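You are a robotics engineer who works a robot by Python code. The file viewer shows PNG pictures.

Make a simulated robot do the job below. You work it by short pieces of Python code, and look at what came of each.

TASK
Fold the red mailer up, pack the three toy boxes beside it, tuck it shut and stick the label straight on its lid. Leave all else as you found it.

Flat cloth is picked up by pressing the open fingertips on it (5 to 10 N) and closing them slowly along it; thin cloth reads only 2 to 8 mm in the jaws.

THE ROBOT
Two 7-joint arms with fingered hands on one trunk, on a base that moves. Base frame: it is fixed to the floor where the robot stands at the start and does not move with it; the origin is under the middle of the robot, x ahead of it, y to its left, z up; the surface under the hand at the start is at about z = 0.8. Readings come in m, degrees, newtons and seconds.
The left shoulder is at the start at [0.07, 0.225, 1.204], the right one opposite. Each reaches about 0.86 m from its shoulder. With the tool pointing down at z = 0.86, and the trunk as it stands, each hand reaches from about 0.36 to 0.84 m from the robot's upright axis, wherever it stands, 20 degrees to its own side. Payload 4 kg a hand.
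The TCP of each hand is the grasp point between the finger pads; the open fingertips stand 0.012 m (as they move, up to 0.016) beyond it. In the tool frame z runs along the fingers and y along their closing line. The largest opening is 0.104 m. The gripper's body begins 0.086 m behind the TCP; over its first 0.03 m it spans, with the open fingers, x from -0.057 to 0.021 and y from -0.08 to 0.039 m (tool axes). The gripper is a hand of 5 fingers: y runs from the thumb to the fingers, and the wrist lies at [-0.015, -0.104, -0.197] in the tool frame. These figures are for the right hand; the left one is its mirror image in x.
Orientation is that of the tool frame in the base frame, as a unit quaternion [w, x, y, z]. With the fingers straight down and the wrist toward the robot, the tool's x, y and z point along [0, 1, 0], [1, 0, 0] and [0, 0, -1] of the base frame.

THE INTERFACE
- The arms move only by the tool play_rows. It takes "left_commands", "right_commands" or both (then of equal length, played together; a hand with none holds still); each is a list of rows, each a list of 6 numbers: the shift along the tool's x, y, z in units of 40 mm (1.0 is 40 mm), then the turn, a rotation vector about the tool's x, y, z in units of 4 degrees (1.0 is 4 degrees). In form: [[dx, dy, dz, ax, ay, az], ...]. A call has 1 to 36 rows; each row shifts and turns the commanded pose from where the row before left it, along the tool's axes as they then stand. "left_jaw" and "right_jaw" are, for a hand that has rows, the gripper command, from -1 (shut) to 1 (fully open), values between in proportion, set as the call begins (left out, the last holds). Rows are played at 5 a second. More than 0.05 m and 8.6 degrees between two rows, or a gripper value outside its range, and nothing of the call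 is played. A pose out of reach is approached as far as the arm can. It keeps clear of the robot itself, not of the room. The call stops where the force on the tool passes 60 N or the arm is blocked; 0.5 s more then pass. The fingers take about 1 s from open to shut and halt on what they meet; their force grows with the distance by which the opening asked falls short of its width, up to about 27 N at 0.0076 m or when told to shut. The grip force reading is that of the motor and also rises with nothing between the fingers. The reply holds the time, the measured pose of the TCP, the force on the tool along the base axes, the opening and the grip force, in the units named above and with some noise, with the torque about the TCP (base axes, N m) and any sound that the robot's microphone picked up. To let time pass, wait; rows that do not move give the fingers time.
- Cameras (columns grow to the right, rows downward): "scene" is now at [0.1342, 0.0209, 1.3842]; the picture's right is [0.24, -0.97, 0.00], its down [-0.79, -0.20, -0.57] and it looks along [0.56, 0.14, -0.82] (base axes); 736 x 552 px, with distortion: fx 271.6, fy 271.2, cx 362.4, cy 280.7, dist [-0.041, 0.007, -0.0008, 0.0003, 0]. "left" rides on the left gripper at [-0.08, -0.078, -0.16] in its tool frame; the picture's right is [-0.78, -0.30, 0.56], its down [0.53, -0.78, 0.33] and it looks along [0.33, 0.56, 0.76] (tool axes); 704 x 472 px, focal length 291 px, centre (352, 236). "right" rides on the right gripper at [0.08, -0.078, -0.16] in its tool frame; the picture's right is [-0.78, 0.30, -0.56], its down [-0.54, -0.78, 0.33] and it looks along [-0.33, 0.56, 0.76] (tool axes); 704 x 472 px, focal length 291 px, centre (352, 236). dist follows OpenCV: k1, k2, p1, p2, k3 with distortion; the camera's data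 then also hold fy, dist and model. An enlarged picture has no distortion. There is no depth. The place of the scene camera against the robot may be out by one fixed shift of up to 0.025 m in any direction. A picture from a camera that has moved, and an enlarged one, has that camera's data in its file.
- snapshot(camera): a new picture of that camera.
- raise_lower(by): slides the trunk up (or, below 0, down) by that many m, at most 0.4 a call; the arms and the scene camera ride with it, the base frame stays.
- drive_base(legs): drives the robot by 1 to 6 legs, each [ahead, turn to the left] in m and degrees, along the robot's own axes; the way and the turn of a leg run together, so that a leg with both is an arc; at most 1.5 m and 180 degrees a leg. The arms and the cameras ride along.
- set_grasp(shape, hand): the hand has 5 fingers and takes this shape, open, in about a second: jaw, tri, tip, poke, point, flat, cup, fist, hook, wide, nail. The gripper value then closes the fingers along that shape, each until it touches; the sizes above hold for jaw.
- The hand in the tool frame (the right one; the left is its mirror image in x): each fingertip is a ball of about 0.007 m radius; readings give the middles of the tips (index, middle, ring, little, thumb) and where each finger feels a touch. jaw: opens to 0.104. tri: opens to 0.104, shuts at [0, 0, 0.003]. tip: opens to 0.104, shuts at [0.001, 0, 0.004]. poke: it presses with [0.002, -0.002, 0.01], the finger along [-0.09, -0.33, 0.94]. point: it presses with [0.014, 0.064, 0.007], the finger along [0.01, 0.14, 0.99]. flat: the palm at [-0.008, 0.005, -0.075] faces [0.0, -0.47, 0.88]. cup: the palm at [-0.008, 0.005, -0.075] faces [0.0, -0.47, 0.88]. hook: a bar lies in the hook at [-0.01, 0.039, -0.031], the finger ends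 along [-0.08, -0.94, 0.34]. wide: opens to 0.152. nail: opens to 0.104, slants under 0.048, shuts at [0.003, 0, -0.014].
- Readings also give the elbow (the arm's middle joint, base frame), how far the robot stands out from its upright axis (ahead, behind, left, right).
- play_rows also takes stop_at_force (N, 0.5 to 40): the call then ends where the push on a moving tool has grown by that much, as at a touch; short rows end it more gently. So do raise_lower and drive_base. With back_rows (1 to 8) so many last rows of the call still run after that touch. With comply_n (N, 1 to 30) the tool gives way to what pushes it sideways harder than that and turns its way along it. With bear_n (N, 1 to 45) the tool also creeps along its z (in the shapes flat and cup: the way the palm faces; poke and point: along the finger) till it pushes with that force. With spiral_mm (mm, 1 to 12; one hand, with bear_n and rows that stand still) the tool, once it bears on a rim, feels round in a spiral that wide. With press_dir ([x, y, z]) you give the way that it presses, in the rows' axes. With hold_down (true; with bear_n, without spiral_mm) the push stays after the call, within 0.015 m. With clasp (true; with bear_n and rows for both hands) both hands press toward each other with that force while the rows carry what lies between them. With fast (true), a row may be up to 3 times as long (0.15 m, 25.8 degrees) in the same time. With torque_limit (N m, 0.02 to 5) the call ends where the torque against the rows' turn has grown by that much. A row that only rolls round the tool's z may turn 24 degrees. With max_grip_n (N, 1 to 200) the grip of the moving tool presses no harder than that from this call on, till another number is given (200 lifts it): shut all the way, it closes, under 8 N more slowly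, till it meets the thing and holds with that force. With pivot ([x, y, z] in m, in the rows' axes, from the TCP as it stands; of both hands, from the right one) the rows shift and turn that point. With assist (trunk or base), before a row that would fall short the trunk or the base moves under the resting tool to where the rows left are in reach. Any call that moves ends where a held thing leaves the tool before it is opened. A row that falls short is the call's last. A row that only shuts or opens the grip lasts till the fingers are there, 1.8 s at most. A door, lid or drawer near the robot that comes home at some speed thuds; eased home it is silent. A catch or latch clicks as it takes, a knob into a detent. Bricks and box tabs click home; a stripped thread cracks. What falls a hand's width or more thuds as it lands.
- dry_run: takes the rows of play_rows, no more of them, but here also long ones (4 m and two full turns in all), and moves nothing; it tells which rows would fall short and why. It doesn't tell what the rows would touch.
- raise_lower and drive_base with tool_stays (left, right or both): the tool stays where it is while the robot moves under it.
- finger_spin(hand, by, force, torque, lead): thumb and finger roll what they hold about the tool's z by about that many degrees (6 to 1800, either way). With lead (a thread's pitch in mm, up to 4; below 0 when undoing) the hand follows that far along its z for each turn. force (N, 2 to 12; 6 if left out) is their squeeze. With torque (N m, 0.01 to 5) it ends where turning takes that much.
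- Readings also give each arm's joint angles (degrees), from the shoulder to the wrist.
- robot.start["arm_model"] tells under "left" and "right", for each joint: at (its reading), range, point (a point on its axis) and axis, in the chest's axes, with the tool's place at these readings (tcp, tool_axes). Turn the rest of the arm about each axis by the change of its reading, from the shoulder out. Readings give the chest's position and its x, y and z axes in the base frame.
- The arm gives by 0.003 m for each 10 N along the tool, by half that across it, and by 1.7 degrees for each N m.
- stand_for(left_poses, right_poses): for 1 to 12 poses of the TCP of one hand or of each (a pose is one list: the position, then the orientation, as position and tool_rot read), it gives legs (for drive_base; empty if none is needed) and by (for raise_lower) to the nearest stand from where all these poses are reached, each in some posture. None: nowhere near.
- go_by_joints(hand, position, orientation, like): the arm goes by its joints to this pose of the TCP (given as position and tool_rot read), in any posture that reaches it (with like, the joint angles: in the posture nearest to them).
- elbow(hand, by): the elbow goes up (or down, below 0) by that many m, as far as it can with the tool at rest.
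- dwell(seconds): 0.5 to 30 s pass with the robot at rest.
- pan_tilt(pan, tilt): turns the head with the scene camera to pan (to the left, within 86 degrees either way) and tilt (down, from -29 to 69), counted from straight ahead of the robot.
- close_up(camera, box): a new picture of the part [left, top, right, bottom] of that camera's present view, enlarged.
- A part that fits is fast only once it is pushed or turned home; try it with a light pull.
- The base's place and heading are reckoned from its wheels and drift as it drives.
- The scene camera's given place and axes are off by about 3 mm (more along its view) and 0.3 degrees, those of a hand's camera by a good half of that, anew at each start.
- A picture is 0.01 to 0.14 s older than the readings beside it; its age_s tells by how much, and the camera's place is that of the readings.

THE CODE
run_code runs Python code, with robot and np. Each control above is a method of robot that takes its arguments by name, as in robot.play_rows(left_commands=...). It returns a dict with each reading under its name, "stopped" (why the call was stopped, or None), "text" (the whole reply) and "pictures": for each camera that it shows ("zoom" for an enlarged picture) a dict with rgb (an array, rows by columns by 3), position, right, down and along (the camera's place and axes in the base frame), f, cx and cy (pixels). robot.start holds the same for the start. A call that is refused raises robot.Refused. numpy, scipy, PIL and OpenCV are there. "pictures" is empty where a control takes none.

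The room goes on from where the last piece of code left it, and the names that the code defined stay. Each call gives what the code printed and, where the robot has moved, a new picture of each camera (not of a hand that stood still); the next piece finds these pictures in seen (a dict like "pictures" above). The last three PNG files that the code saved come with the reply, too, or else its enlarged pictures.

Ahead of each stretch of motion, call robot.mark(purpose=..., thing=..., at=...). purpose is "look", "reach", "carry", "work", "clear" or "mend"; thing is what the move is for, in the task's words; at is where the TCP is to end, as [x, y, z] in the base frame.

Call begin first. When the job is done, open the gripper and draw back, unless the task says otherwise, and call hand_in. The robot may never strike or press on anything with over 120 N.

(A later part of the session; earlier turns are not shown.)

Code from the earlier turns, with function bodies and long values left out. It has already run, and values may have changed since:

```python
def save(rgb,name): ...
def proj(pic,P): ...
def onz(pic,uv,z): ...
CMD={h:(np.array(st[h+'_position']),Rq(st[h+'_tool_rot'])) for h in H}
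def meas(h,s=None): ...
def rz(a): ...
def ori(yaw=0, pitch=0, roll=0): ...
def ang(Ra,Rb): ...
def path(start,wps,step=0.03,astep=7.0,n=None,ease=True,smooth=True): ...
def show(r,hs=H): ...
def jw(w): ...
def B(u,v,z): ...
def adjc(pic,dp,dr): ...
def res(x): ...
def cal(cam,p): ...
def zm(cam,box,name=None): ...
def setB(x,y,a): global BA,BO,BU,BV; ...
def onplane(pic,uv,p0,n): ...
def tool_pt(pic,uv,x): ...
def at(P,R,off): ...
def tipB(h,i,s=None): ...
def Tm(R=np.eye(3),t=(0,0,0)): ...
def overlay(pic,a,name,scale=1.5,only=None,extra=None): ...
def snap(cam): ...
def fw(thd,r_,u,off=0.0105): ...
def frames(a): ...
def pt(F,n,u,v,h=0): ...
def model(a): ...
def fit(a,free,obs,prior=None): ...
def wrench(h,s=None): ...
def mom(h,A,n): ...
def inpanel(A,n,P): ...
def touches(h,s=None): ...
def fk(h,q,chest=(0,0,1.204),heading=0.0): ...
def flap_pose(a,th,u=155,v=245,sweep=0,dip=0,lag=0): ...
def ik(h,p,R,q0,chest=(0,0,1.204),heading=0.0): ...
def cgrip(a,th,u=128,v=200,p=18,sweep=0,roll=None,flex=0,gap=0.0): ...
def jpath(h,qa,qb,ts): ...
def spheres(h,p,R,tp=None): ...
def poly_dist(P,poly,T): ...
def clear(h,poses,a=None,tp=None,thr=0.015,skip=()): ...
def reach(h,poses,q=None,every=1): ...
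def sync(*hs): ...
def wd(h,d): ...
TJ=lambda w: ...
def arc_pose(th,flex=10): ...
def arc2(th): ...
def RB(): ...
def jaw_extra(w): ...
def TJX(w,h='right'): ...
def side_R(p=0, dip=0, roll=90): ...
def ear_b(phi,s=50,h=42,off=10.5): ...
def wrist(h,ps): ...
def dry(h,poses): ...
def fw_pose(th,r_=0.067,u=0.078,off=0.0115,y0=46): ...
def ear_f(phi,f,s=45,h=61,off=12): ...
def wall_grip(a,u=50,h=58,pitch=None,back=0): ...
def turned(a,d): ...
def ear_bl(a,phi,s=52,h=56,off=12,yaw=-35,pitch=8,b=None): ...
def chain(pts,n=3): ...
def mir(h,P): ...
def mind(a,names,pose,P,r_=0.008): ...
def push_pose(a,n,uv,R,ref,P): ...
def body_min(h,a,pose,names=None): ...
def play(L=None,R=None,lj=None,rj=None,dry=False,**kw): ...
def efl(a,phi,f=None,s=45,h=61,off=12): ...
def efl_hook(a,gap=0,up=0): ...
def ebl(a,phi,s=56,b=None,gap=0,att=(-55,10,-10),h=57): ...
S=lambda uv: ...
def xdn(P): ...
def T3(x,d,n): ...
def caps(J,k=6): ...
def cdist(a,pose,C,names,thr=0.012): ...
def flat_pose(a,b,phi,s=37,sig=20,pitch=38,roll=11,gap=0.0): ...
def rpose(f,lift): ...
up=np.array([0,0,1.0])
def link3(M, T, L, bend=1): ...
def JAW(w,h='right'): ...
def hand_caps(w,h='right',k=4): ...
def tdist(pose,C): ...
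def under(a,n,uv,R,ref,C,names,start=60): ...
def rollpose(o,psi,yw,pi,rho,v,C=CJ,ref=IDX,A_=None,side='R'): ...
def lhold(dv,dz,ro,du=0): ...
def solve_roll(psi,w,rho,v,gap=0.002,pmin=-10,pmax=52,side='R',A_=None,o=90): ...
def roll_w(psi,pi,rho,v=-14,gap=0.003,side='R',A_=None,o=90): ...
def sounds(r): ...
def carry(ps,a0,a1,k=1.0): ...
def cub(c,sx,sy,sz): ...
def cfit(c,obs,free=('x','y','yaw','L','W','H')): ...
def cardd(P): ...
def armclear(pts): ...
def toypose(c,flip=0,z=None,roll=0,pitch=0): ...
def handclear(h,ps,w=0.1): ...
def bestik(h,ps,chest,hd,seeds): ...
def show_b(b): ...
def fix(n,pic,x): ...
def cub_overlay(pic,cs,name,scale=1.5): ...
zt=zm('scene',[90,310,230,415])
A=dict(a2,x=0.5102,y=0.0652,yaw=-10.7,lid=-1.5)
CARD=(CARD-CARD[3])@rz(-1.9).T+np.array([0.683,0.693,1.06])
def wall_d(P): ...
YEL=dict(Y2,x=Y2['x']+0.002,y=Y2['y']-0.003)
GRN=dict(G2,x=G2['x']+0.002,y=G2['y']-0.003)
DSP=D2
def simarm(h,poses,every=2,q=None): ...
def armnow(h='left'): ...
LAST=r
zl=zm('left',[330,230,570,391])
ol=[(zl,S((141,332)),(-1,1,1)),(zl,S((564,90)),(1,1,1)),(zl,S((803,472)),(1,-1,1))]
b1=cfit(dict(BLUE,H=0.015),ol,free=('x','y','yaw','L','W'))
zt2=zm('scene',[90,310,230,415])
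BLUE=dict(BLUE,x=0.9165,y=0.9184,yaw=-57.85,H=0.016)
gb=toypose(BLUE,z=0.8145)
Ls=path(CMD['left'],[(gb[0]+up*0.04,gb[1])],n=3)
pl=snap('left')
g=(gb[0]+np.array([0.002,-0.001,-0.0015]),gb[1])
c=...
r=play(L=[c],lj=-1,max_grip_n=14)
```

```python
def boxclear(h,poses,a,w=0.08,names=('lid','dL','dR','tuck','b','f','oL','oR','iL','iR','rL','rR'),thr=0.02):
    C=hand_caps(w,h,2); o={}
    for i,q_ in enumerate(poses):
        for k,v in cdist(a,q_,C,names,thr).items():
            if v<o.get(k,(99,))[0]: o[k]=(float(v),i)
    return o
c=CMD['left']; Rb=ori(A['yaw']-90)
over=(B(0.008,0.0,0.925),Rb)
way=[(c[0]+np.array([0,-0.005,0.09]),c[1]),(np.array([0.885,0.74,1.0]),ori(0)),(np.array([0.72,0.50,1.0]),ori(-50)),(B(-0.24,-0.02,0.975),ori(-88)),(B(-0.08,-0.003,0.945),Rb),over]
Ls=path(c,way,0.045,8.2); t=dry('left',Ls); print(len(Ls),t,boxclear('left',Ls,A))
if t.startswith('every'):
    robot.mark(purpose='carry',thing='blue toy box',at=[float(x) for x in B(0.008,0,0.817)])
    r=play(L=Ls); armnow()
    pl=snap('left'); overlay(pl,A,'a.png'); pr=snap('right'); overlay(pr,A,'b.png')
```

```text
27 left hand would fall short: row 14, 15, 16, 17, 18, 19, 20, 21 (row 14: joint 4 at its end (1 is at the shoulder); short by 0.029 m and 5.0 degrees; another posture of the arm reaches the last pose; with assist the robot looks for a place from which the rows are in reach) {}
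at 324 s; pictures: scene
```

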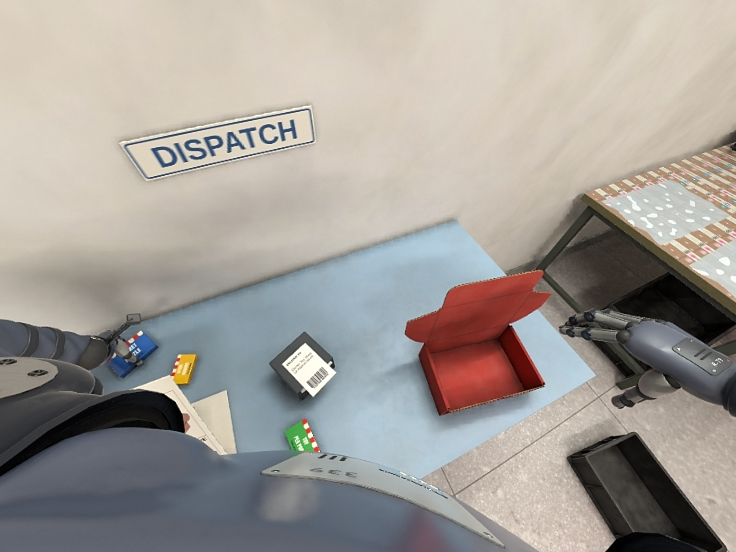

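```python
def via_in(): return [(np.array([0.785,0.49,0.94]),ori(-45)),(np.array([0.615,0.355,0.935]),ori(-78)),(B(-0.16,-0.015,0.93),ori(A['yaw']-86))]
way=[(c[0]+np.array([0,-0.005,0.09]),c[1]),(np.array([0.885,0.73,0.95]),ori(0))]+via_in()+[over]
Ls=path(c,way,0.045,8.2); t=dry('left',Ls); print(len(Ls),t,boxclear('left',Ls,A,thr=0.03),min(handclear('left',q_)[0] for q_ in Ls))
if t.startswith('every'):
    robot.mark(purpose='carry',thing='blue toy box',at=[float(x) for x in B(0.008,0,0.817)])
    r=play(L=Ls); armnow()
    pl=snap('left'); overlay(pl,A,'a.png'); pr=snap('right'); overlay(pr,A,'b.png')
```

```text
26 every row is in reach {'lit/dL': (29.4, 19)} 0.045
Traceback (most recent call last):
  File "code147", line 6, in <module>
    r=play(L=Ls); armnow()
  File "code79", line 4, in play
    r=_play(L,R,lj,rj,dry,**kw)
  File "code10", line 56, in play
    r=robot.play_rows(**a,**kw); LAST=r
Refused: row 6 steps farther than a row can; nothing moved
at 324 s; pictures: scene
```

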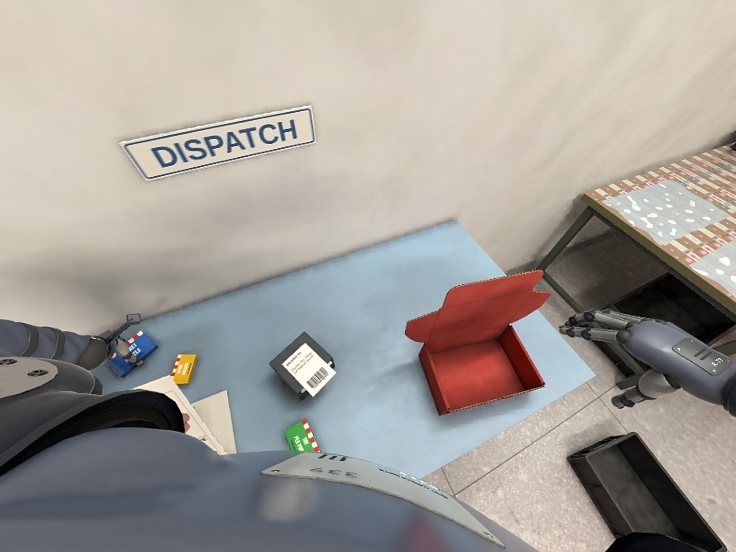

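```python
def maxstep(h,ps):
    P=[CMD[h]]+list(ps); return max(np.linalg.norm(P[i+1][0]-P[i][0]) for i in range(len(ps))),max(ang(P[i+1][1],P[i][1]) for i in range(len(ps)))
def fpath(h,way,step=0.042,astep=8.0):
    while True:
        ps=path(CMD[h],way,step,astep); a,b=maxstep(h,ps)
        if a<0.049 and b<8.5: return ps
        step*=0.96; astep*=0.96
Ls=fpath('left',way); t=dry('left',Ls); print(len(Ls),t)
if t.startswith('every'):
    r=play(L=Ls); armnow()
    pl=snap('left'); overlay(pl,A,'a.png'); pr=snap('right'); overlay(pr,A,'b.png')
```

```text
30 every row is in reach
t 330.3 stopped: None
  left [0.5089 0.0573 0.9286] err [ 0.2 -0.   3.6] 0.6 F [0.2, 0.0, -0.1] w 0.0736 g 14.4
  right [0.4085 0.0516 1.1476] err [-1.  -0.7  0.3] 0.3 F [-0.4, -1.0, -0.1] w 0.0981 g 0.0
  | left_touch: [[-0.0047, 0.0424, 0.004], [0.0111, 0.0427, 0.0043], [0.027, 0.0428, 0.0002], -, [-0.0003, -0.0354, 0.0031]]
elbow [0.6923, 0.4275, 1.1816] q [55.9, -5.9, -94.7, 76.1, 39.2, -48.0, 30.2] card clearance 0.214
at 330 s; pictures: scene, left, a.png, b.png
```

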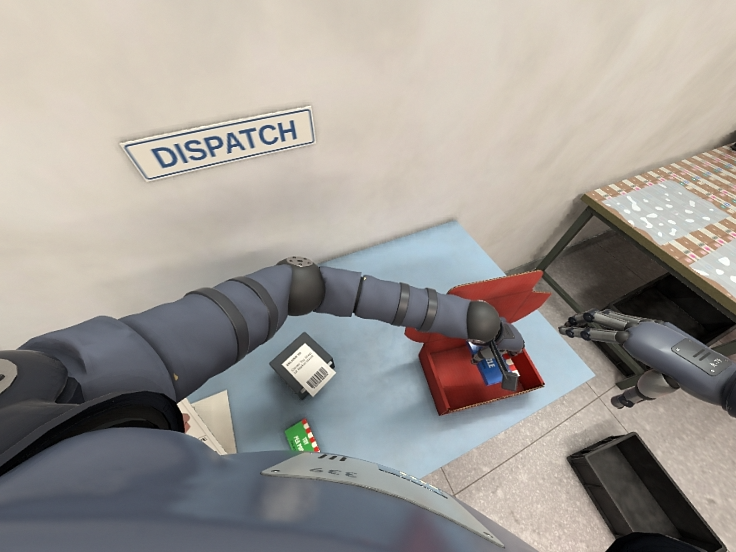

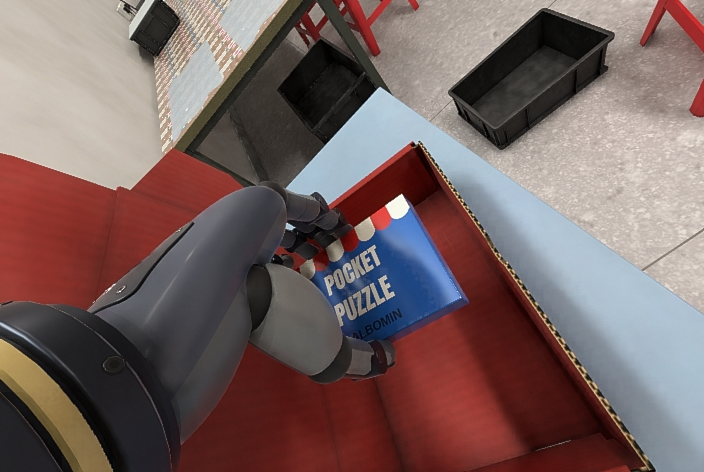

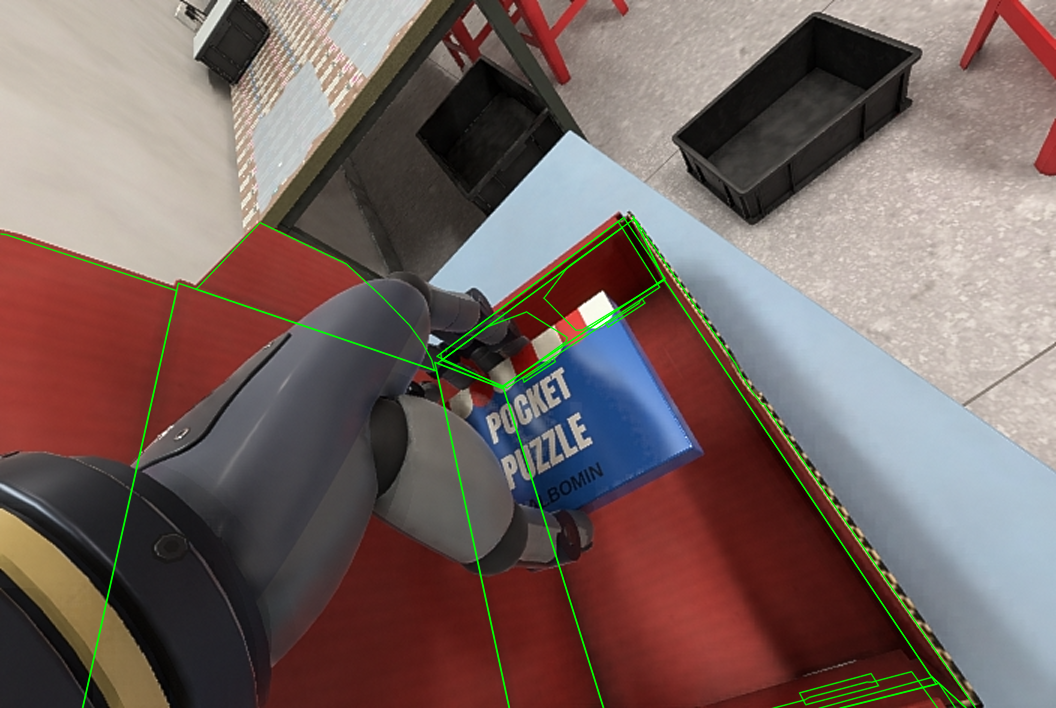

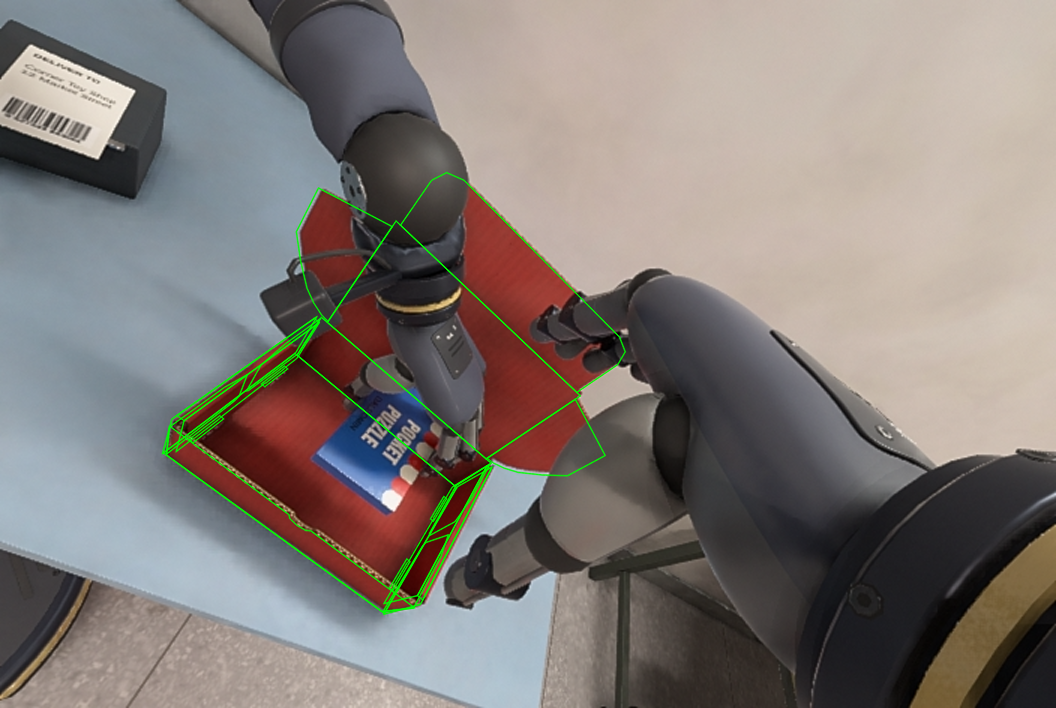

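```python
sync('left')
def setdown(u,v,z,R_,w_open,upto=0.93):
    r=play(L=path(CMD['left'],[(B(u,v,z+0.007),R_)],0.032))
    r=play(L=path(CMD['left'],[(B(u,v,z-0.004),R_)],n=3),stop_at_force=2.0)
    return r
r=setdown(0.012,0.003,0.8167,Rb,0.098); armnow()
```

```text
t 332.1 stopped: None
  left [0.5115 0.0537 0.8223] err [ 0.6  0.8 -1.4] 0.5 F [0.7, -0.2, 0.0] w 0.0726 g 14.2
  right [0.4085 0.0514 1.1475] err [-1.  -0.9  0.2] 0.3 F [0.8, 0.4, 0.2] w 0.0981 g 0.0
  | left_touch: [[-0.0055, 0.0431, 0.0045], [0.011, 0.0435, 0.0029], [0.0266, 0.044, 0.0001], -, [0.0002, -0.0361, 0.0028]]
t 333.2 stopped: stopped in row 3 (left hand): the force on the tool changed by as much as was asked; the commanded pose now lies on the row's line, as far along as the tool got
  left [0.5107 0.0536 0.8177] err [ 0.  -0.1  0.4] 0.0 F [0.1, -0.4, 1.4] w 0.0723 g 13.8
  right [0.4085 0.0514 1.1474] err [-1.  -0.9  0.1] 0.3 F [-0.3, 0.2, -0.5] w 0.0981 g 0.1
  | left_touch: [[-0.0047, 0.0432, 0.0037], [0.0108, 0.043, 0.004], [0.0269, 0.0431, 0.0], -, [-0.0005, -0.0358, 0.0034]]
elbow [0.6283, 0.4271, 1.134] q [43.2, -11.9, -92.3, 52.3, 38.1, -33.8, 14.4] card clearance 0.202
at 333 s; pictures: scene, left
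```

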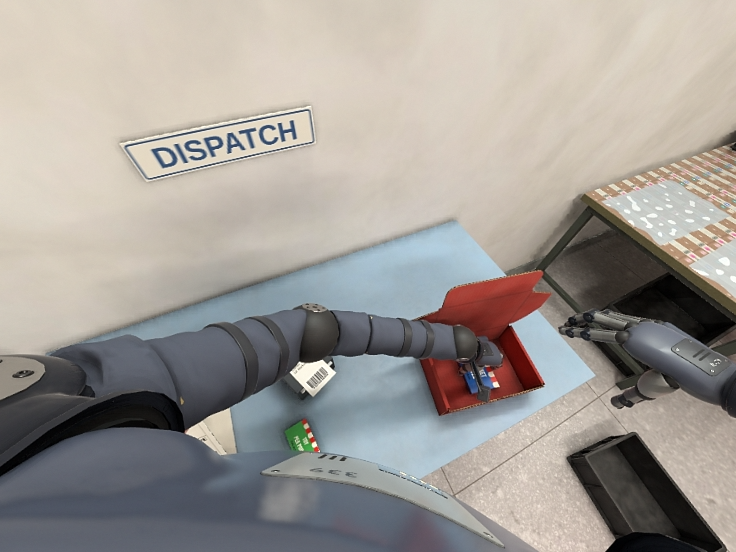

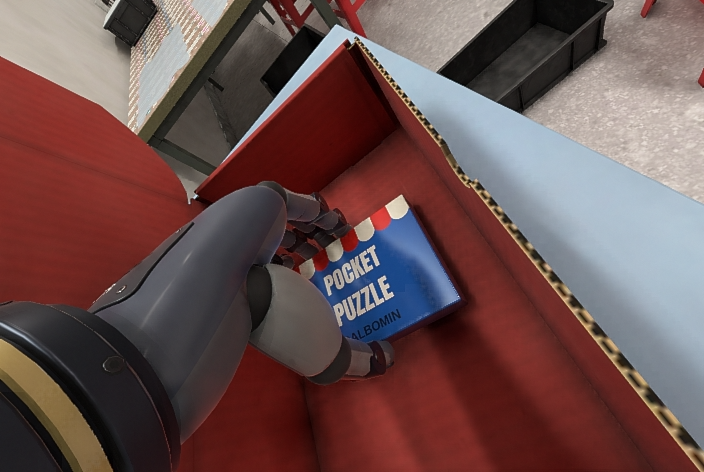

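```python
YEL=dict(YEL,x=0.8135,y=0.7815); c=CMD['left']
gy=toypose(YEL,1,z=0.8135); prey=(gy[0]+up*0.10,gy[1])
way=[(c[0]+up*0.095,c[1]),(B(-0.15,-0.012,0.93),c[1]),(np.array([0.63,0.35,0.935]),ori(-95)),(np.array([0.81,0.55,0.95]),ori(-102)),prey]
Ls=[c,(c[0]+up*0.003,c[1])]+fpath('left',way); t=dry('left',Ls); print(len(Ls),t,maxstep('left',Ls),boxclear('left',Ls,A,w=0.104,thr=0.025),min(handclear('left',q_)[0] for q_ in Ls))
q=simarm('left',Ls+[gy],every=4)
if t.startswith('every'):
    robot.mark(purpose='reach',thing='yellow toy box',at=[float(x) for x in gy[0]])
    r=play(L=Ls,lj=jw(0.098)); armnow()
    pl=snap('left'); cub_overlay(pl,[YEL],'a.png'); pr=snap('right'); overlay(pr,A,'b.png')
```

```text
28 every row is in reach (np.float64(0.048613671800939645), np.float64(1.3642562439809989)) {'lit/dL': (14.5, 11), 'ring/dL': (21.2, 12)} 0.04
0 0 [ 41 -12 -89  52  36 -35  12] elbow [0.62 0.43 1.13] card 0.2 hand [0.497, 0.434]
4 0 [ 49  -7 -88  72  37 -49  21] elbow [0.67 0.43 1.15] card 0.199 hand [0.508, 0.434]
8 0 [ 42  16 -87 107  27 -59  28] elbow [0.73 0.56 1.13] card 0.095 hand [0.372, 0.421]
12 0 [ 36  43 -82 124  27 -53  25] elbow [0.75 0.71 1.16] card 0.058 hand [0.234, 0.349]
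16 0 [ 31  68 -69 122  59 -35 -10] elbow [0.75 0.82 1.25] card 0.096 hand [0.141, 0.227]
20 0 [ 20  84 -57 109 110 -33 -65] elbow [0.72 0.87 1.32] card 0.136 hand [0.069, 0.132]
24 0 [  57   95 -106   98  143  -40 -112] elbow [0.69 0.9  1.37] card 0.139 hand [0.061, 0.119]
28 0 [ -18   73  -33   66  144  -54 -134] elbow [0.68 0.89 1.26] card 0.066 hand [-0.009, 0.114]
28 0 [ -27   66  -12   66  127  -60 -127] elbow [0.65 0.9  1.23] card 0.047 hand [-0.009, 0.114]
t 340.3 stopped: None
  left [0.814  0.7794 0.9147] err [ 0.5 -2.1  1.2] 0.5 F [0.1, 0.7, -0.5] w 0.0953 g 0.1
  right [0.4087 0.0515 1.1476] err [-0.8 -0.8  0.3] 0.3 F [-0.3, 0.1, -0.6] w 0.0981 g 0.1
elbow [0.6903, 0.9038, 1.3706] q [49.9, 96.0, -108.6, 84.8, 158.0, -49.4, -135.4] card clearance 0.13
at 340 s; pictures: scene, left, a.png, b.png
```

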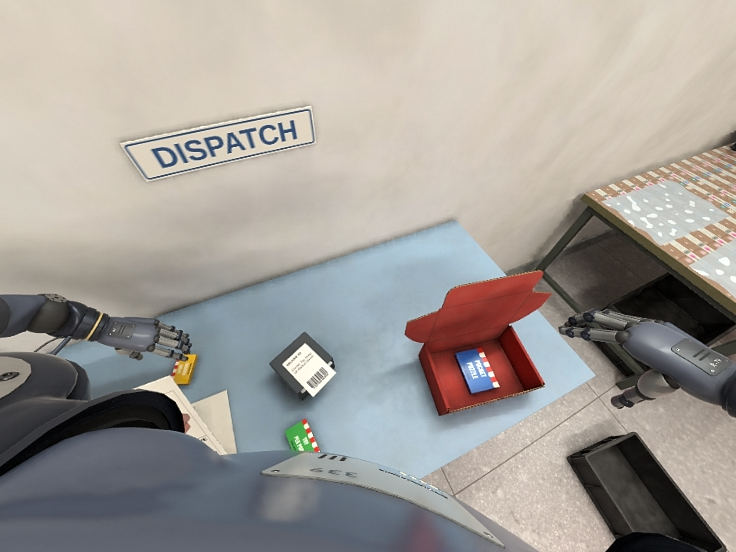

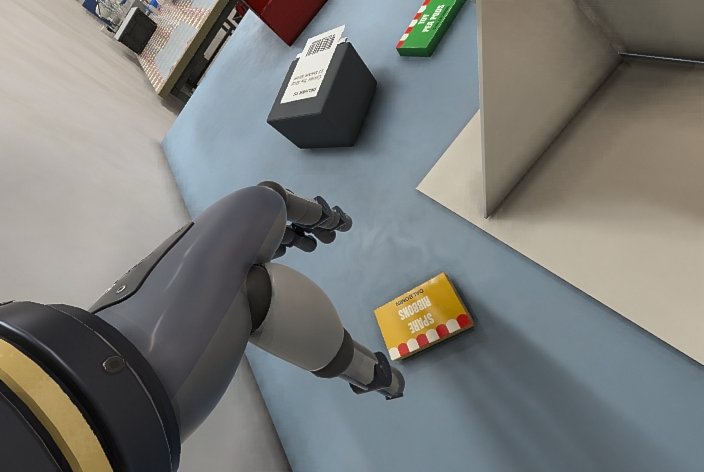

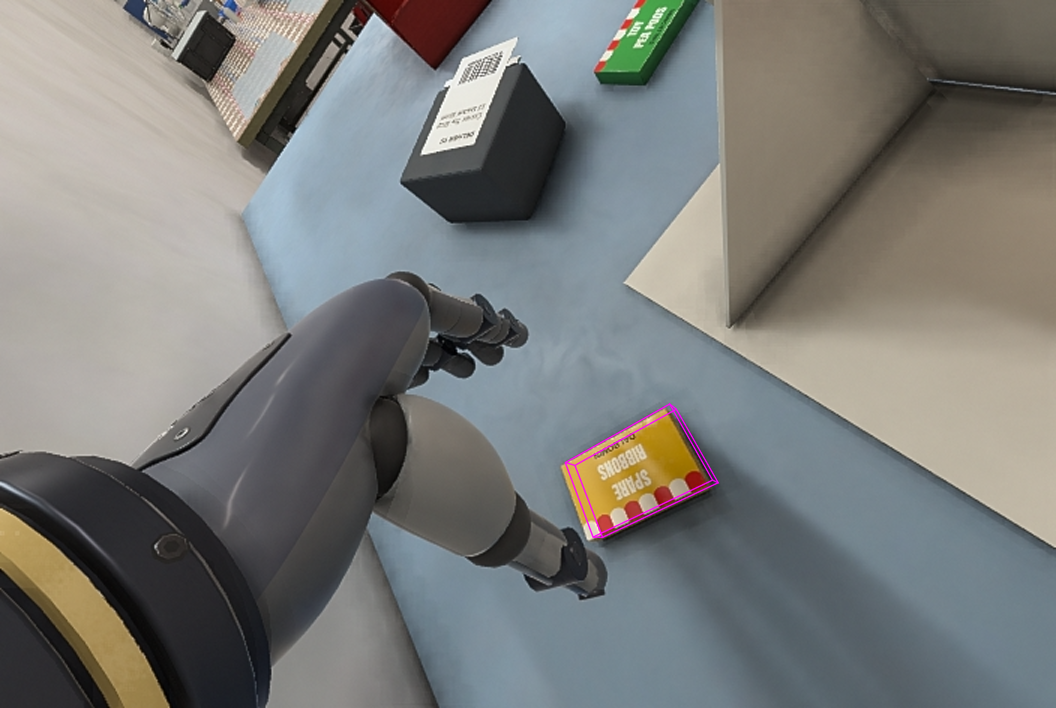

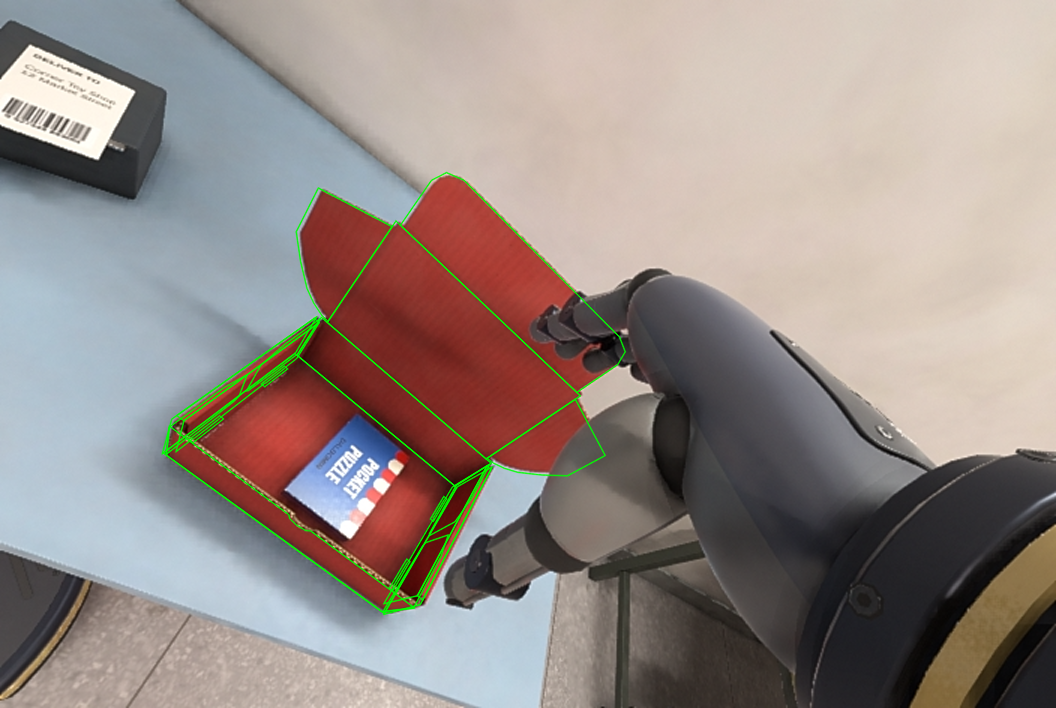

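```python
YEL=dict(YEL,x=0.816,y=0.7805); sync('left'); gy=toypose(YEL,1,z=0.8135)
r=play(L=path(CMD['left'],[(gy[0]+up*0.045,gy[1])],n=3),lj=jw(0.078)); armnow()
if LAST['left_elbow'][2]>1.25:
    e=meas('left')[0]-CMD['left'][0]; g=(gy[0]-e*[1,1,0],gy[1])
    r=play(L=path(CMD['left'],[(g[0]+up*0.007,g[1])],n=2)); r=play(L=path(CMD['left'],[(g[0]-up*0.0005,g[1])],n=2),stop_at_force=3)
    c=CMD['left']
    if r['stopped']: c=(c[0]+up*0.001,c[1])
    r=play(L=[c],lj=-1,max_grip_n=12); armnow(); print([None if t is None else np.round(t,4) for t in touches('left')])
```

```text
t 341.9 stopped: None
  left [0.8152 0.782  0.8595] err [-0.8  1.5  1. ] 0.4 F [0.2, 0.7, -0.3] w 0.0806 g 0.1
  right [0.4088 0.0518 1.1477] err [-0.7 -0.5  0.4] 0.3 F [-0.6, -0.2, 0.1] w 0.0981 g 0.1
elbow [0.7164, 0.8825, 1.3286] q [22.6, 86.5, -87.7, 74.7, 165.0, -48.6, -142.6] card clearance 0.098
t 342.9 stopped: None
  left [0.8166 0.7818 0.8224] err [-0.2  2.8  1.9] 0.5 F [1.3, -0.7, 0.0] w 0.0807 g 0.2
  right [0.4084 0.0517 1.1477] err [-1.1 -0.6  0.4] 0.3 F [0.0, 0.2, 0.3] w 0.0981 g 0.1
t 343.7 stopped: None
  left [0.8159 0.7805 0.8139] err [-0.9  1.5  0.9] 0.4 F [0.2, -0.6, 0.1] w 0.0807 g 0.1
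  right [0.4088 0.0517 1.1476] err [-0.7 -0.6  0.3] 0.3 F [0.1, 0.4, -0.3] w 0.0981 g 0.1
t 345.6 stopped: None
  left [0.8158 0.7805 0.814 ] err [-1.   1.5  1. ] 0.5 F [0.5, -0.6, -0.7] w 0.0441 g 11.9
  right [0.4087 0.0517 1.1476] err [-0.8 -0.6  0.3] 0.3 F [-0.8, 1.1, 0.5] w 0.0981 g 0.1
  | left_mean force: [0.13, 0.02, -0.01]
  | left_touch: [[-0.0055, 0.0209, 0.0041], [0.0113, 0.0196, 0.0039], [0.0271, 0.0187, 0.0004], -, [-0.0001, -0.03, 0.0031]]
  | right_mean force: [-0.02, 0.1, -0.01]
elbow [0.7096, 0.8732, 1.2826] q [6.2, 78.2, -69.3, 65.6, 160.7, -50.2, -142.4] card clearance 0.073
[array([0.8033, 0.7629, 0.8097]), array([0.8194, 0.7582, 0.8099]), array([0.8345, 0.7534, 0.8134]), None, array([0.8263, 0.8086, 0.8111])]
at 346 s; pictures: scene, left
```

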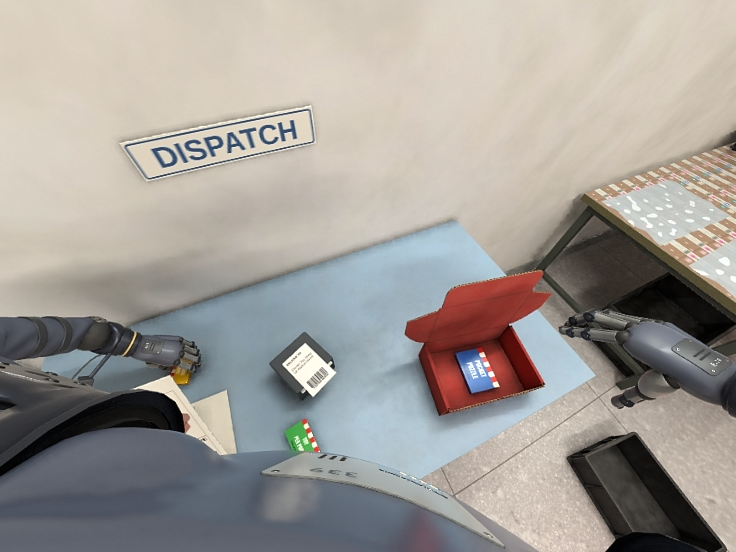

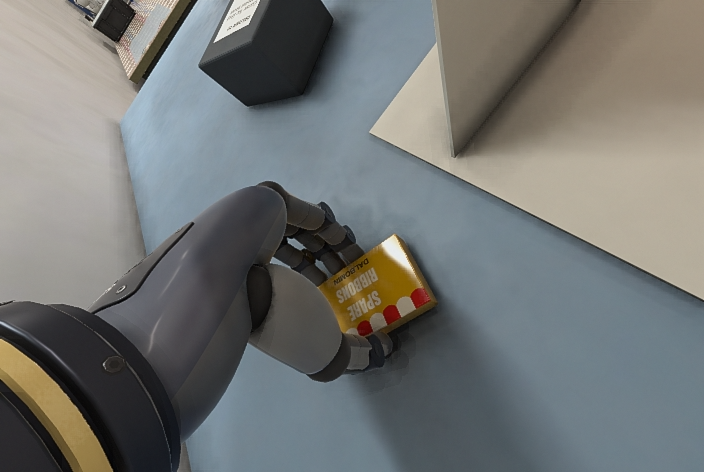

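```python
c=CMD['left']
way=[(c[0]+np.array([0.006,-0.003,0.10]),c[1]),(np.array([0.815,0.55,0.95]),ori(-102)),(np.array([0.615,0.35,0.935]),ori(-95)),(B(-0.16,-0.018,0.925),Rb),(B(-0.01,-0.002,0.92),Rb),(B(0.020,0.003,0.885),Rb),(B(0.020,0.003,0.841),Rb)]
Ls=fpath('left',way); t=dry('left',Ls); print(len(Ls),t,boxclear('left',Ls,A,w=0.05,thr=0.025))
if t.startswith('every'):
    robot.mark(purpose='carry',thing='yellow toy box',at=[float(x) for x in B(0.02,0.003,0.8325)])
    r=play(L=Ls)
    r=play(L=path(CMD['left'],[(B(0.020,0.003,0.826),Rb)],n=4),stop_at_force=2.0); armnow()
```

```text
28 every row is in reach {}
t 349.8 stopped: stopped in row 19 (left hand): the arm was blocked (forearm on something outside); the commanded pose is now the measured one
  left [0.6069 0.3452 0.9298] err [ 0.1 -0.   0.1] 0.0 F [0.9, -0.2, 0.4] w 0.0406 g 11.8
  right [0.4104 0.0506 1.1472] err [ 0.9 -1.7 -0.1] 0.2 F [-0.1, 0.3, -0.3] w 0.0981 g 0.0
  | left_touch: [[-0.0063, 0.0213, 0.004], [0.0111, 0.02, 0.0038], [0.0271, 0.0183, 0.0003], -, [-0.0003, -0.0291, 0.0026]]
Traceback (most recent call last):
  File "code152", line 7, in <module>
    r=play(L=path(CMD['left'],[(B(0.020,0.003,0.826),Rb)],n=4),stop_at_force=2.0); armnow()
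  File "code79", line 4, in play
    r=_play(L,R,lj,rj,dry,**kw)
  File "code10", line 56, in play
    r=robot.play_rows(**a,**kw); LAST=r
Refused: row 1 steps farther than a row can; nothing moved
at 350 s; hardest press of base, trunk or arm so far: 63 N; pictures: scene, left
```

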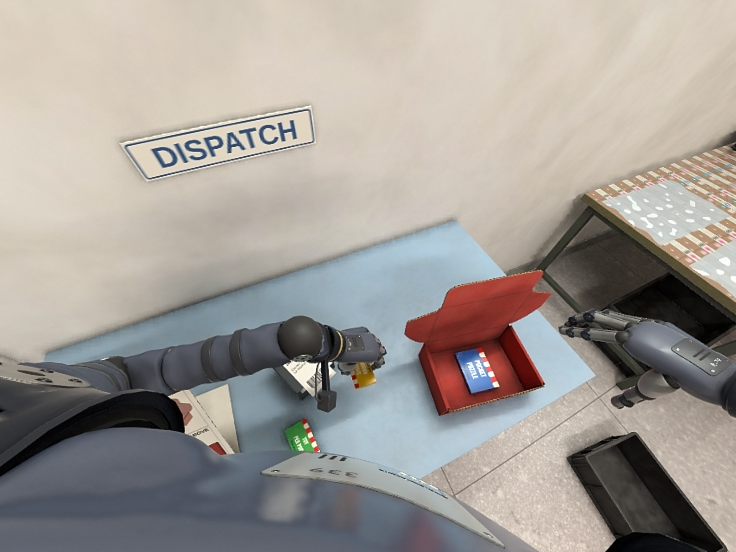

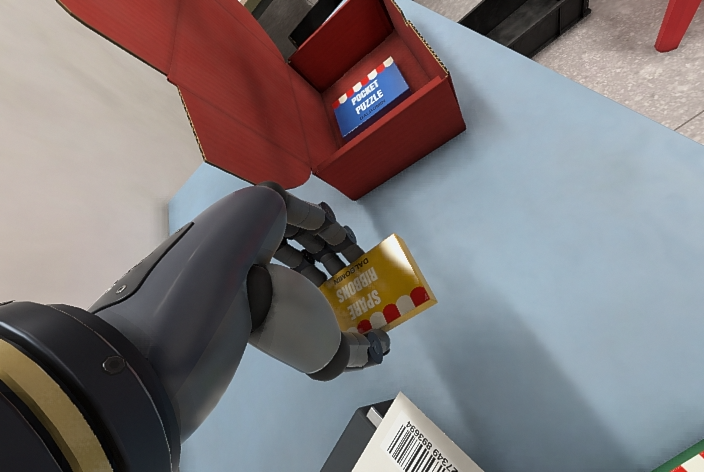

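```python
armnow(); print(LAST['robot x, y, heading'],LAST['chest position'],sounds(LAST))
pp,RR,pts,axs=fk('left',LAST['left_joint angles'],LAST['chest position'],LAST['robot x, y, heading'][2]); print(np.round(pts,3))
zc=zm('scene',[130,330,300,457]); cub_overlay(zc,[DSP,GRN],'a.png')
pr=snap('right'); print(proj(pr,CARD))
old=onz(zt2,S((1074,604)),0.803); print('foot corner before',old, proj(zc,old)*1.5)
```

```text
elbow [0.6739, 0.7523, 1.1085] q [10.6, 39.7, -55.3, 126.9, 27.6, -61.2, 5.3] card clearance -0.015
[0.321, 0.4881, -36.4] [0.3191, 0.4885, 1.3642] ['the left forearm leant on something, up to 61 N', 'hardest press of base, trunk or arm so far: 63 N', 'stops so far: 1', 'stopped in row 19 (left hand): the arm was blocked (forearm on something outside); the commanded pose is now the measured one']
[[0.467 0.572 1.364]
 [0.509 0.628 1.364]
 [0.558 0.671 1.289]
 [0.675 0.752 1.106]
 [0.667 0.651 1.102]
 [0.63  0.445 1.128]
 [0.627 0.413 1.084]]
[[ -337.8788    -1.4168]
 [-1751.6194  -731.4709]
 [-2341.1317 -2055.9087]
 [ -264.2007  -343.806 ]]
foot corner before [0.7217 0.6913 0.803 ] [[639.622  372.7247]]
at 350 s; hardest press of base, trunk or arm so far: 63 N; pictures: a.png
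```

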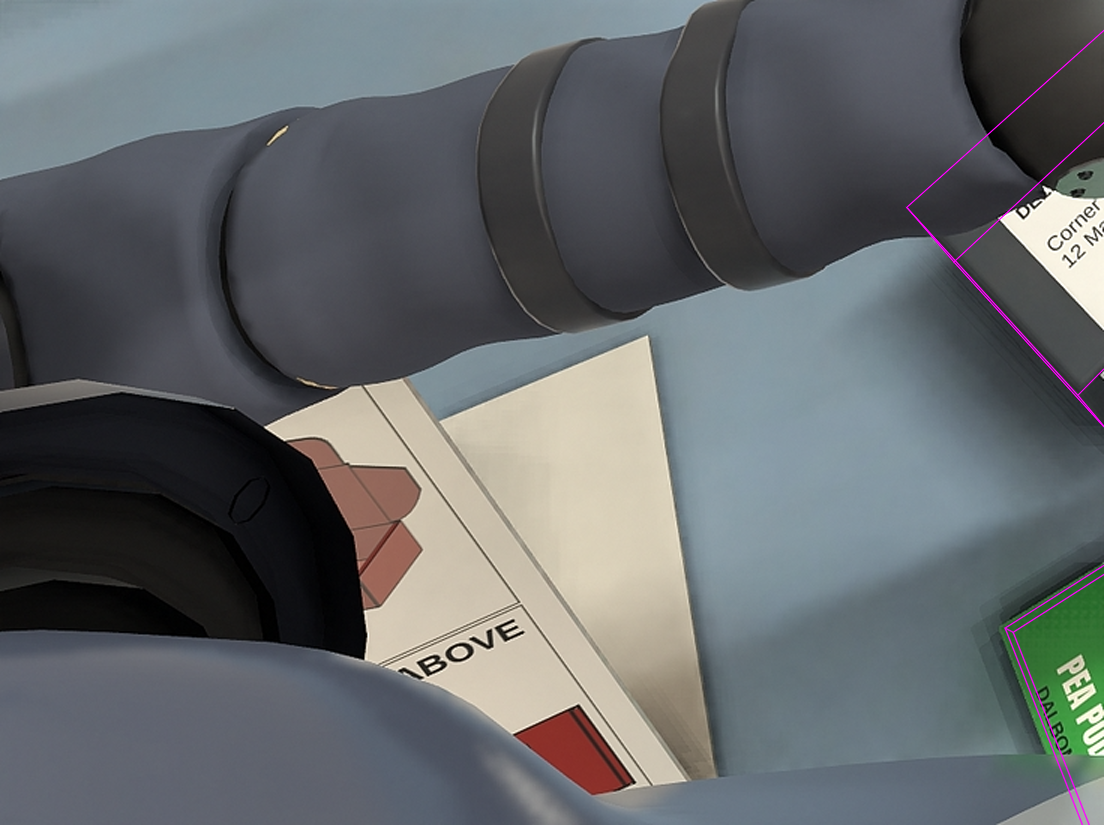

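```python
robot.mark(purpose='mend',thing='left forearm off the instruction card',at=[float(x) for x in meas('left')[0]])
r=robot.elbow(hand='left',by=0.15); LAST=r; show(r); armnow(); sync('left')
zc=zm('scene',[130,330,300,457]); cub_overlay(zc,[DSP,GRN],'a.png')
```

```text
t 352.1 stopped: None
  left [0.6025 0.3447 0.9301] err [-4.3 -0.5  0.4] 0.2 F [-1.0, 0.0, 0.2] w 0.0406 g 12.0
  right [0.4092 0.0523 1.1474] err [-0.3  0.   0.1] 0.2 F [0.9, -0.3, -0.8] w 0.0981 g 0.1
  | left_touch: [[-0.0069, 0.0211, 0.0041], [0.0114, 0.0198, 0.0042], [0.0272, 0.0185, 0.0017], -, [-0.0002, -0.029, 0.0031]]
elbow [0.8185, 0.6582, 1.2556] q [66.6, 41.7, -119.0, 126.7, 13.8, -44.0, 58.2] card clearance 0.144
at 352 s; hardest press of base, trunk or arm so far: 63 N; pictures: scene, a.png
```

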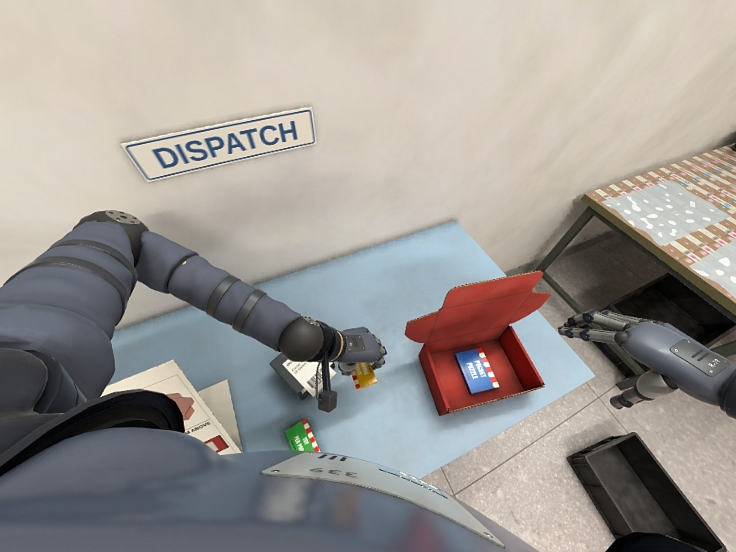

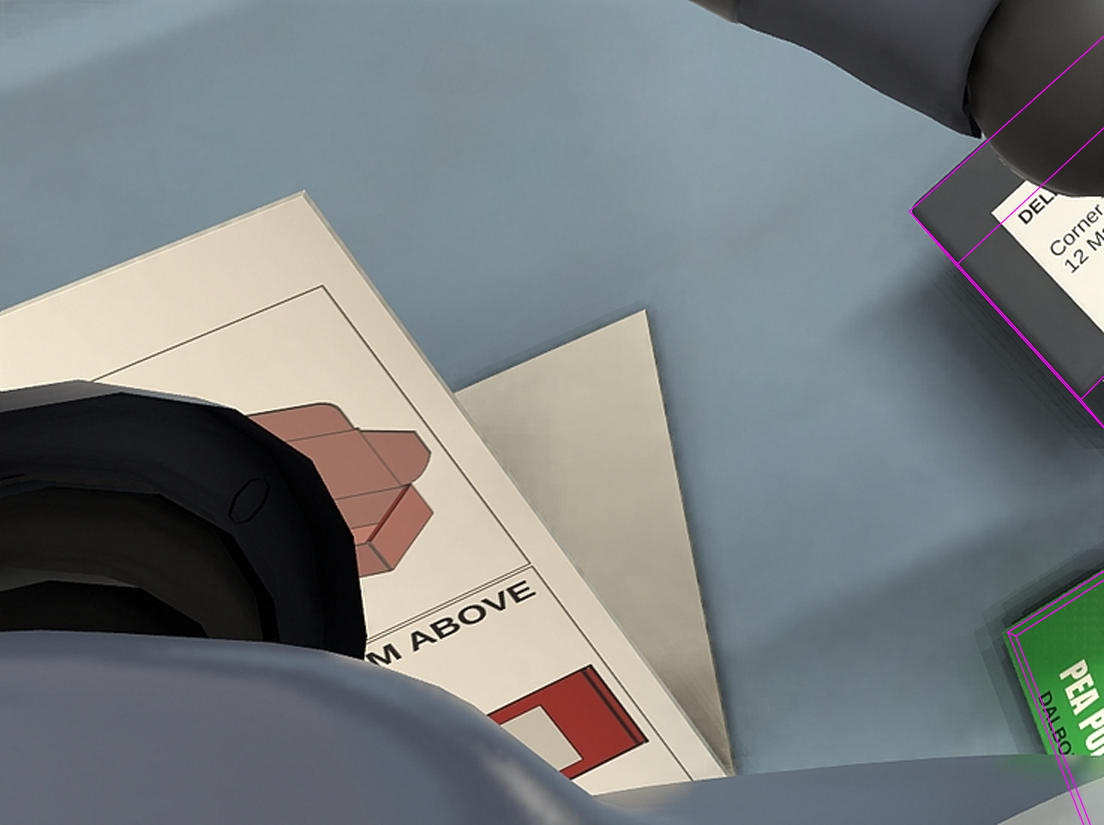

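```python
f1=onz(zc,S((645,310)),0.803); f2=onz(zc,S((733,772)),0.803); f3=onz(zc,S((456,392)),0.803); tc=onz(zc,S((303,191)),1.06); tc2=onz(zc,S((0,313)),1.06)
o1_=onz(zt2,S((1074,604)),0.803); o3=onz(zt2,S((803,712)),0.803); otc=onz(zt2,S((647,501)),1.06); otc2=onz(zt2,S((358,609)),1.06)
azi=lambda a,b:round(float(np.degrees(np.arctan2(*(b-a)[[1,0]]))),1)
print('foot',np.round(f1-o1_,4),'top',np.round(tc-otc,4),'yaw',azi(f1,f3),azi(o1_,o3),azi(tc,tc2),azi(otc,otc2),tc)
```

```text
foot [ 0.0278 -0.0043  0.    ] top [ 0.0283 -0.0054  0.    ] yaw 93.0 90.3 93.5 90.6 [0.7122 0.6872 1.06  ]
at 352 s; hardest press of base, trunk or arm so far: 63 N; pictures: none, as the robot has not moved
```

```python
CARD=(CARD-CARD[3])@rz(2.8).T+np.array([0.712,0.686,1.06])
robot.mark(purpose='carry',thing='yellow toy box',at=[float(x) for x in B(0.02,0.003,0.8325)])
Ls=fpath('left',[(B(-0.17,-0.018,0.93),Rb)],0.035); print(dry('left',Ls))
r=play(L=Ls); armnow()
if not r['stopped']:
    Ls=fpath('left',[(B(-0.015,-0.002,0.92),Rb),(B(0.020,0.003,0.885),Rb),(B(0.020,0.003,0.841),Rb)],0.038); t=dry('left',Ls); print(t)
    if t.startswith('every'):
        r=play(L=Ls); armnow()
        if not r['stopped']: r=play(L=path(CMD['left'],[(B(0.020,0.003,0.826),Rb)],n=4),stop_at_force=2.0)
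```

```text
every row is in reach
t 353.7 stopped: None
  left [0.5253 0.2357 0.9299] err [ 1.2  0.1 -0.1] 0.5 F [-0.9, -0.3, -0.7] w 0.0406 g 11.7
  right [0.409  0.0519 1.1473] err [-0.5 -0.4  0. ] 0.2 F [0.0, 0.3, 0.7] w 0.0981 g 0.0
  | left_touch: [[-0.0059, 0.021, 0.0041], [0.0108, 0.0208, 0.0042], [0.0272, 0.0186, 0.0008], -, [0.0006, -0.0288, 0.003]]
elbow [0.7868, 0.5251, 1.2257] q [64.8, 17.5, -113.6, 114.0, 22.0, -50.2, 58.7] card clearance 0.176
every row is in reach
t 356.0 stopped: None
  left [0.5088 0.0456 0.8397] err [-0.6  0.6 -1.3] 0.3 F [0.1, 0.0, 0.0] w 0.0406 g 11.6
  right [0.4092 0.0521 1.1474] err [-0.3 -0.2  0.1] 0.2 F [-0.3, -0.8, -0.5] w 0.0981 g 0.0
  | left_touch: [[-0.0049, 0.0209, 0.0042], [0.0108, 0.0208, 0.0045], [0.0271, 0.0193, 0.0012], -, [0.0015, -0.0291, 0.0031]]
elbow [0.6395, 0.4194, 1.1471] q [46.6, -12.3, -95.0, 54.9, 38.6, -35.7, 19.6] card clearance 0.217
t 357.2 stopped: stopped in row 4 (left hand): the force on the tool changed by as much as was asked; the commanded pose now lies on the row's line, as far along as the tool got
  left [0.5094 0.0445 0.833 ] err [-0.   0.1  0.3] 0.0 F [0.0, 0.5, 1.1] w 0.041 g 11.7
  right [0.4091 0.0522 1.1473] err [-0.4 -0.1  0. ] 0.2 F [-0.5, 0.6, 0.0] w 0.0981 g 0.0
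  | left_touch: [[-0.0062, 0.0204, 0.0037], [0.0103, 0.0199, 0.0039], [0.0269, 0.0184, -0.0004], -, [0.0007, -0.0289, 0.0025]]
at 357 s; hardest press of base, trunk or arm so far: 63 N; pictures: scene, left
```

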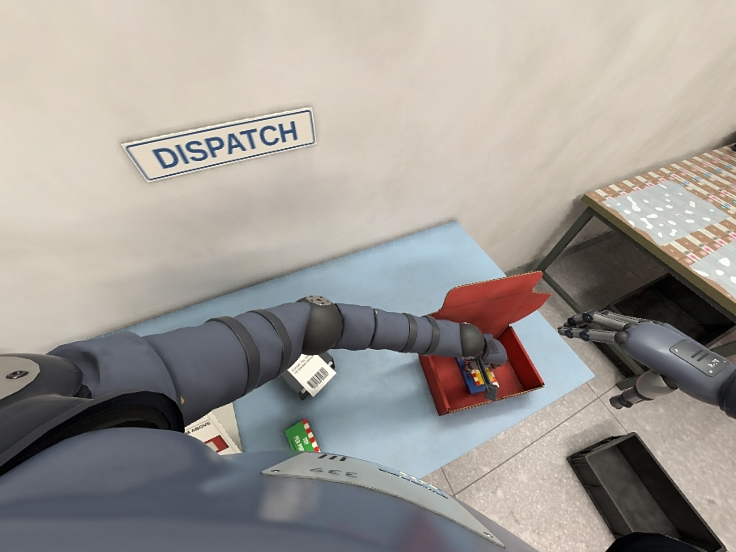

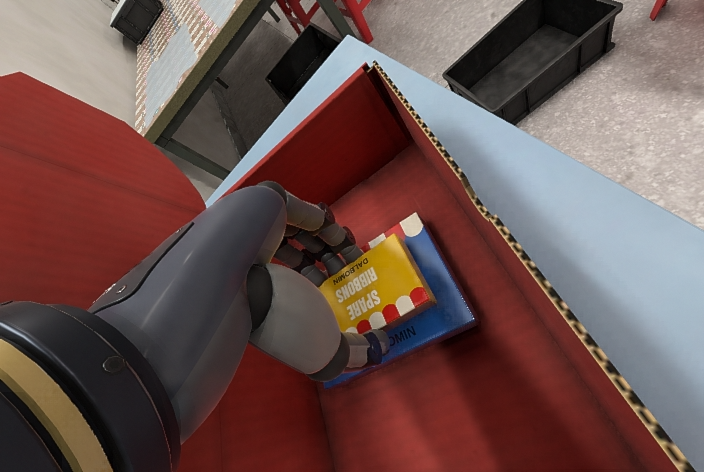

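```python
c=CMD['left']
Ls=[c,(c[0]+up*0.003,c[1])]+path((c[0]+up*0.003,c[1]),[(c[0]+up*0.085,c[1]),(B(-0.07,-0.02,0.95),Rb)],0.035); t=dry('left',Ls); print(t)
robot.mark(purpose='clear',thing='yellow toy box',at=[float(x) for x in Ls[-1][0]])
r=play(L=Ls,lj=jw(0.08)); armnow()
pr=snap('right'); save(pr['rgb'],'a.png'); print(r['stands out'],r['right_elbow'])
```

```text
every row is in reach
t 360.3 stopped: None
  left [0.5049 0.1395 0.9505] err [1.4 1.8 0.5] 0.3 F [-0.5, 0.2, 0.2] w 0.0806 g 0.1
  right [0.4091 0.0524 1.1475] err [-0.4  0.1  0.2] 0.2 F [0.2, -0.1, 0.2] w 0.0981 g 0.1
elbow [0.7139, 0.4957, 1.1462] q [48.0, 6.5, -88.4, 98.5, 30.4, -59.5, 30.8] card clearance 0.145
[0.428, 0.27, 0.308, 0.605] [-0.0177, 0.0758, 1.4422]
at 360 s; hardest press of base, trunk or arm so far: 63 N; pictures: scene, left, a.png
```

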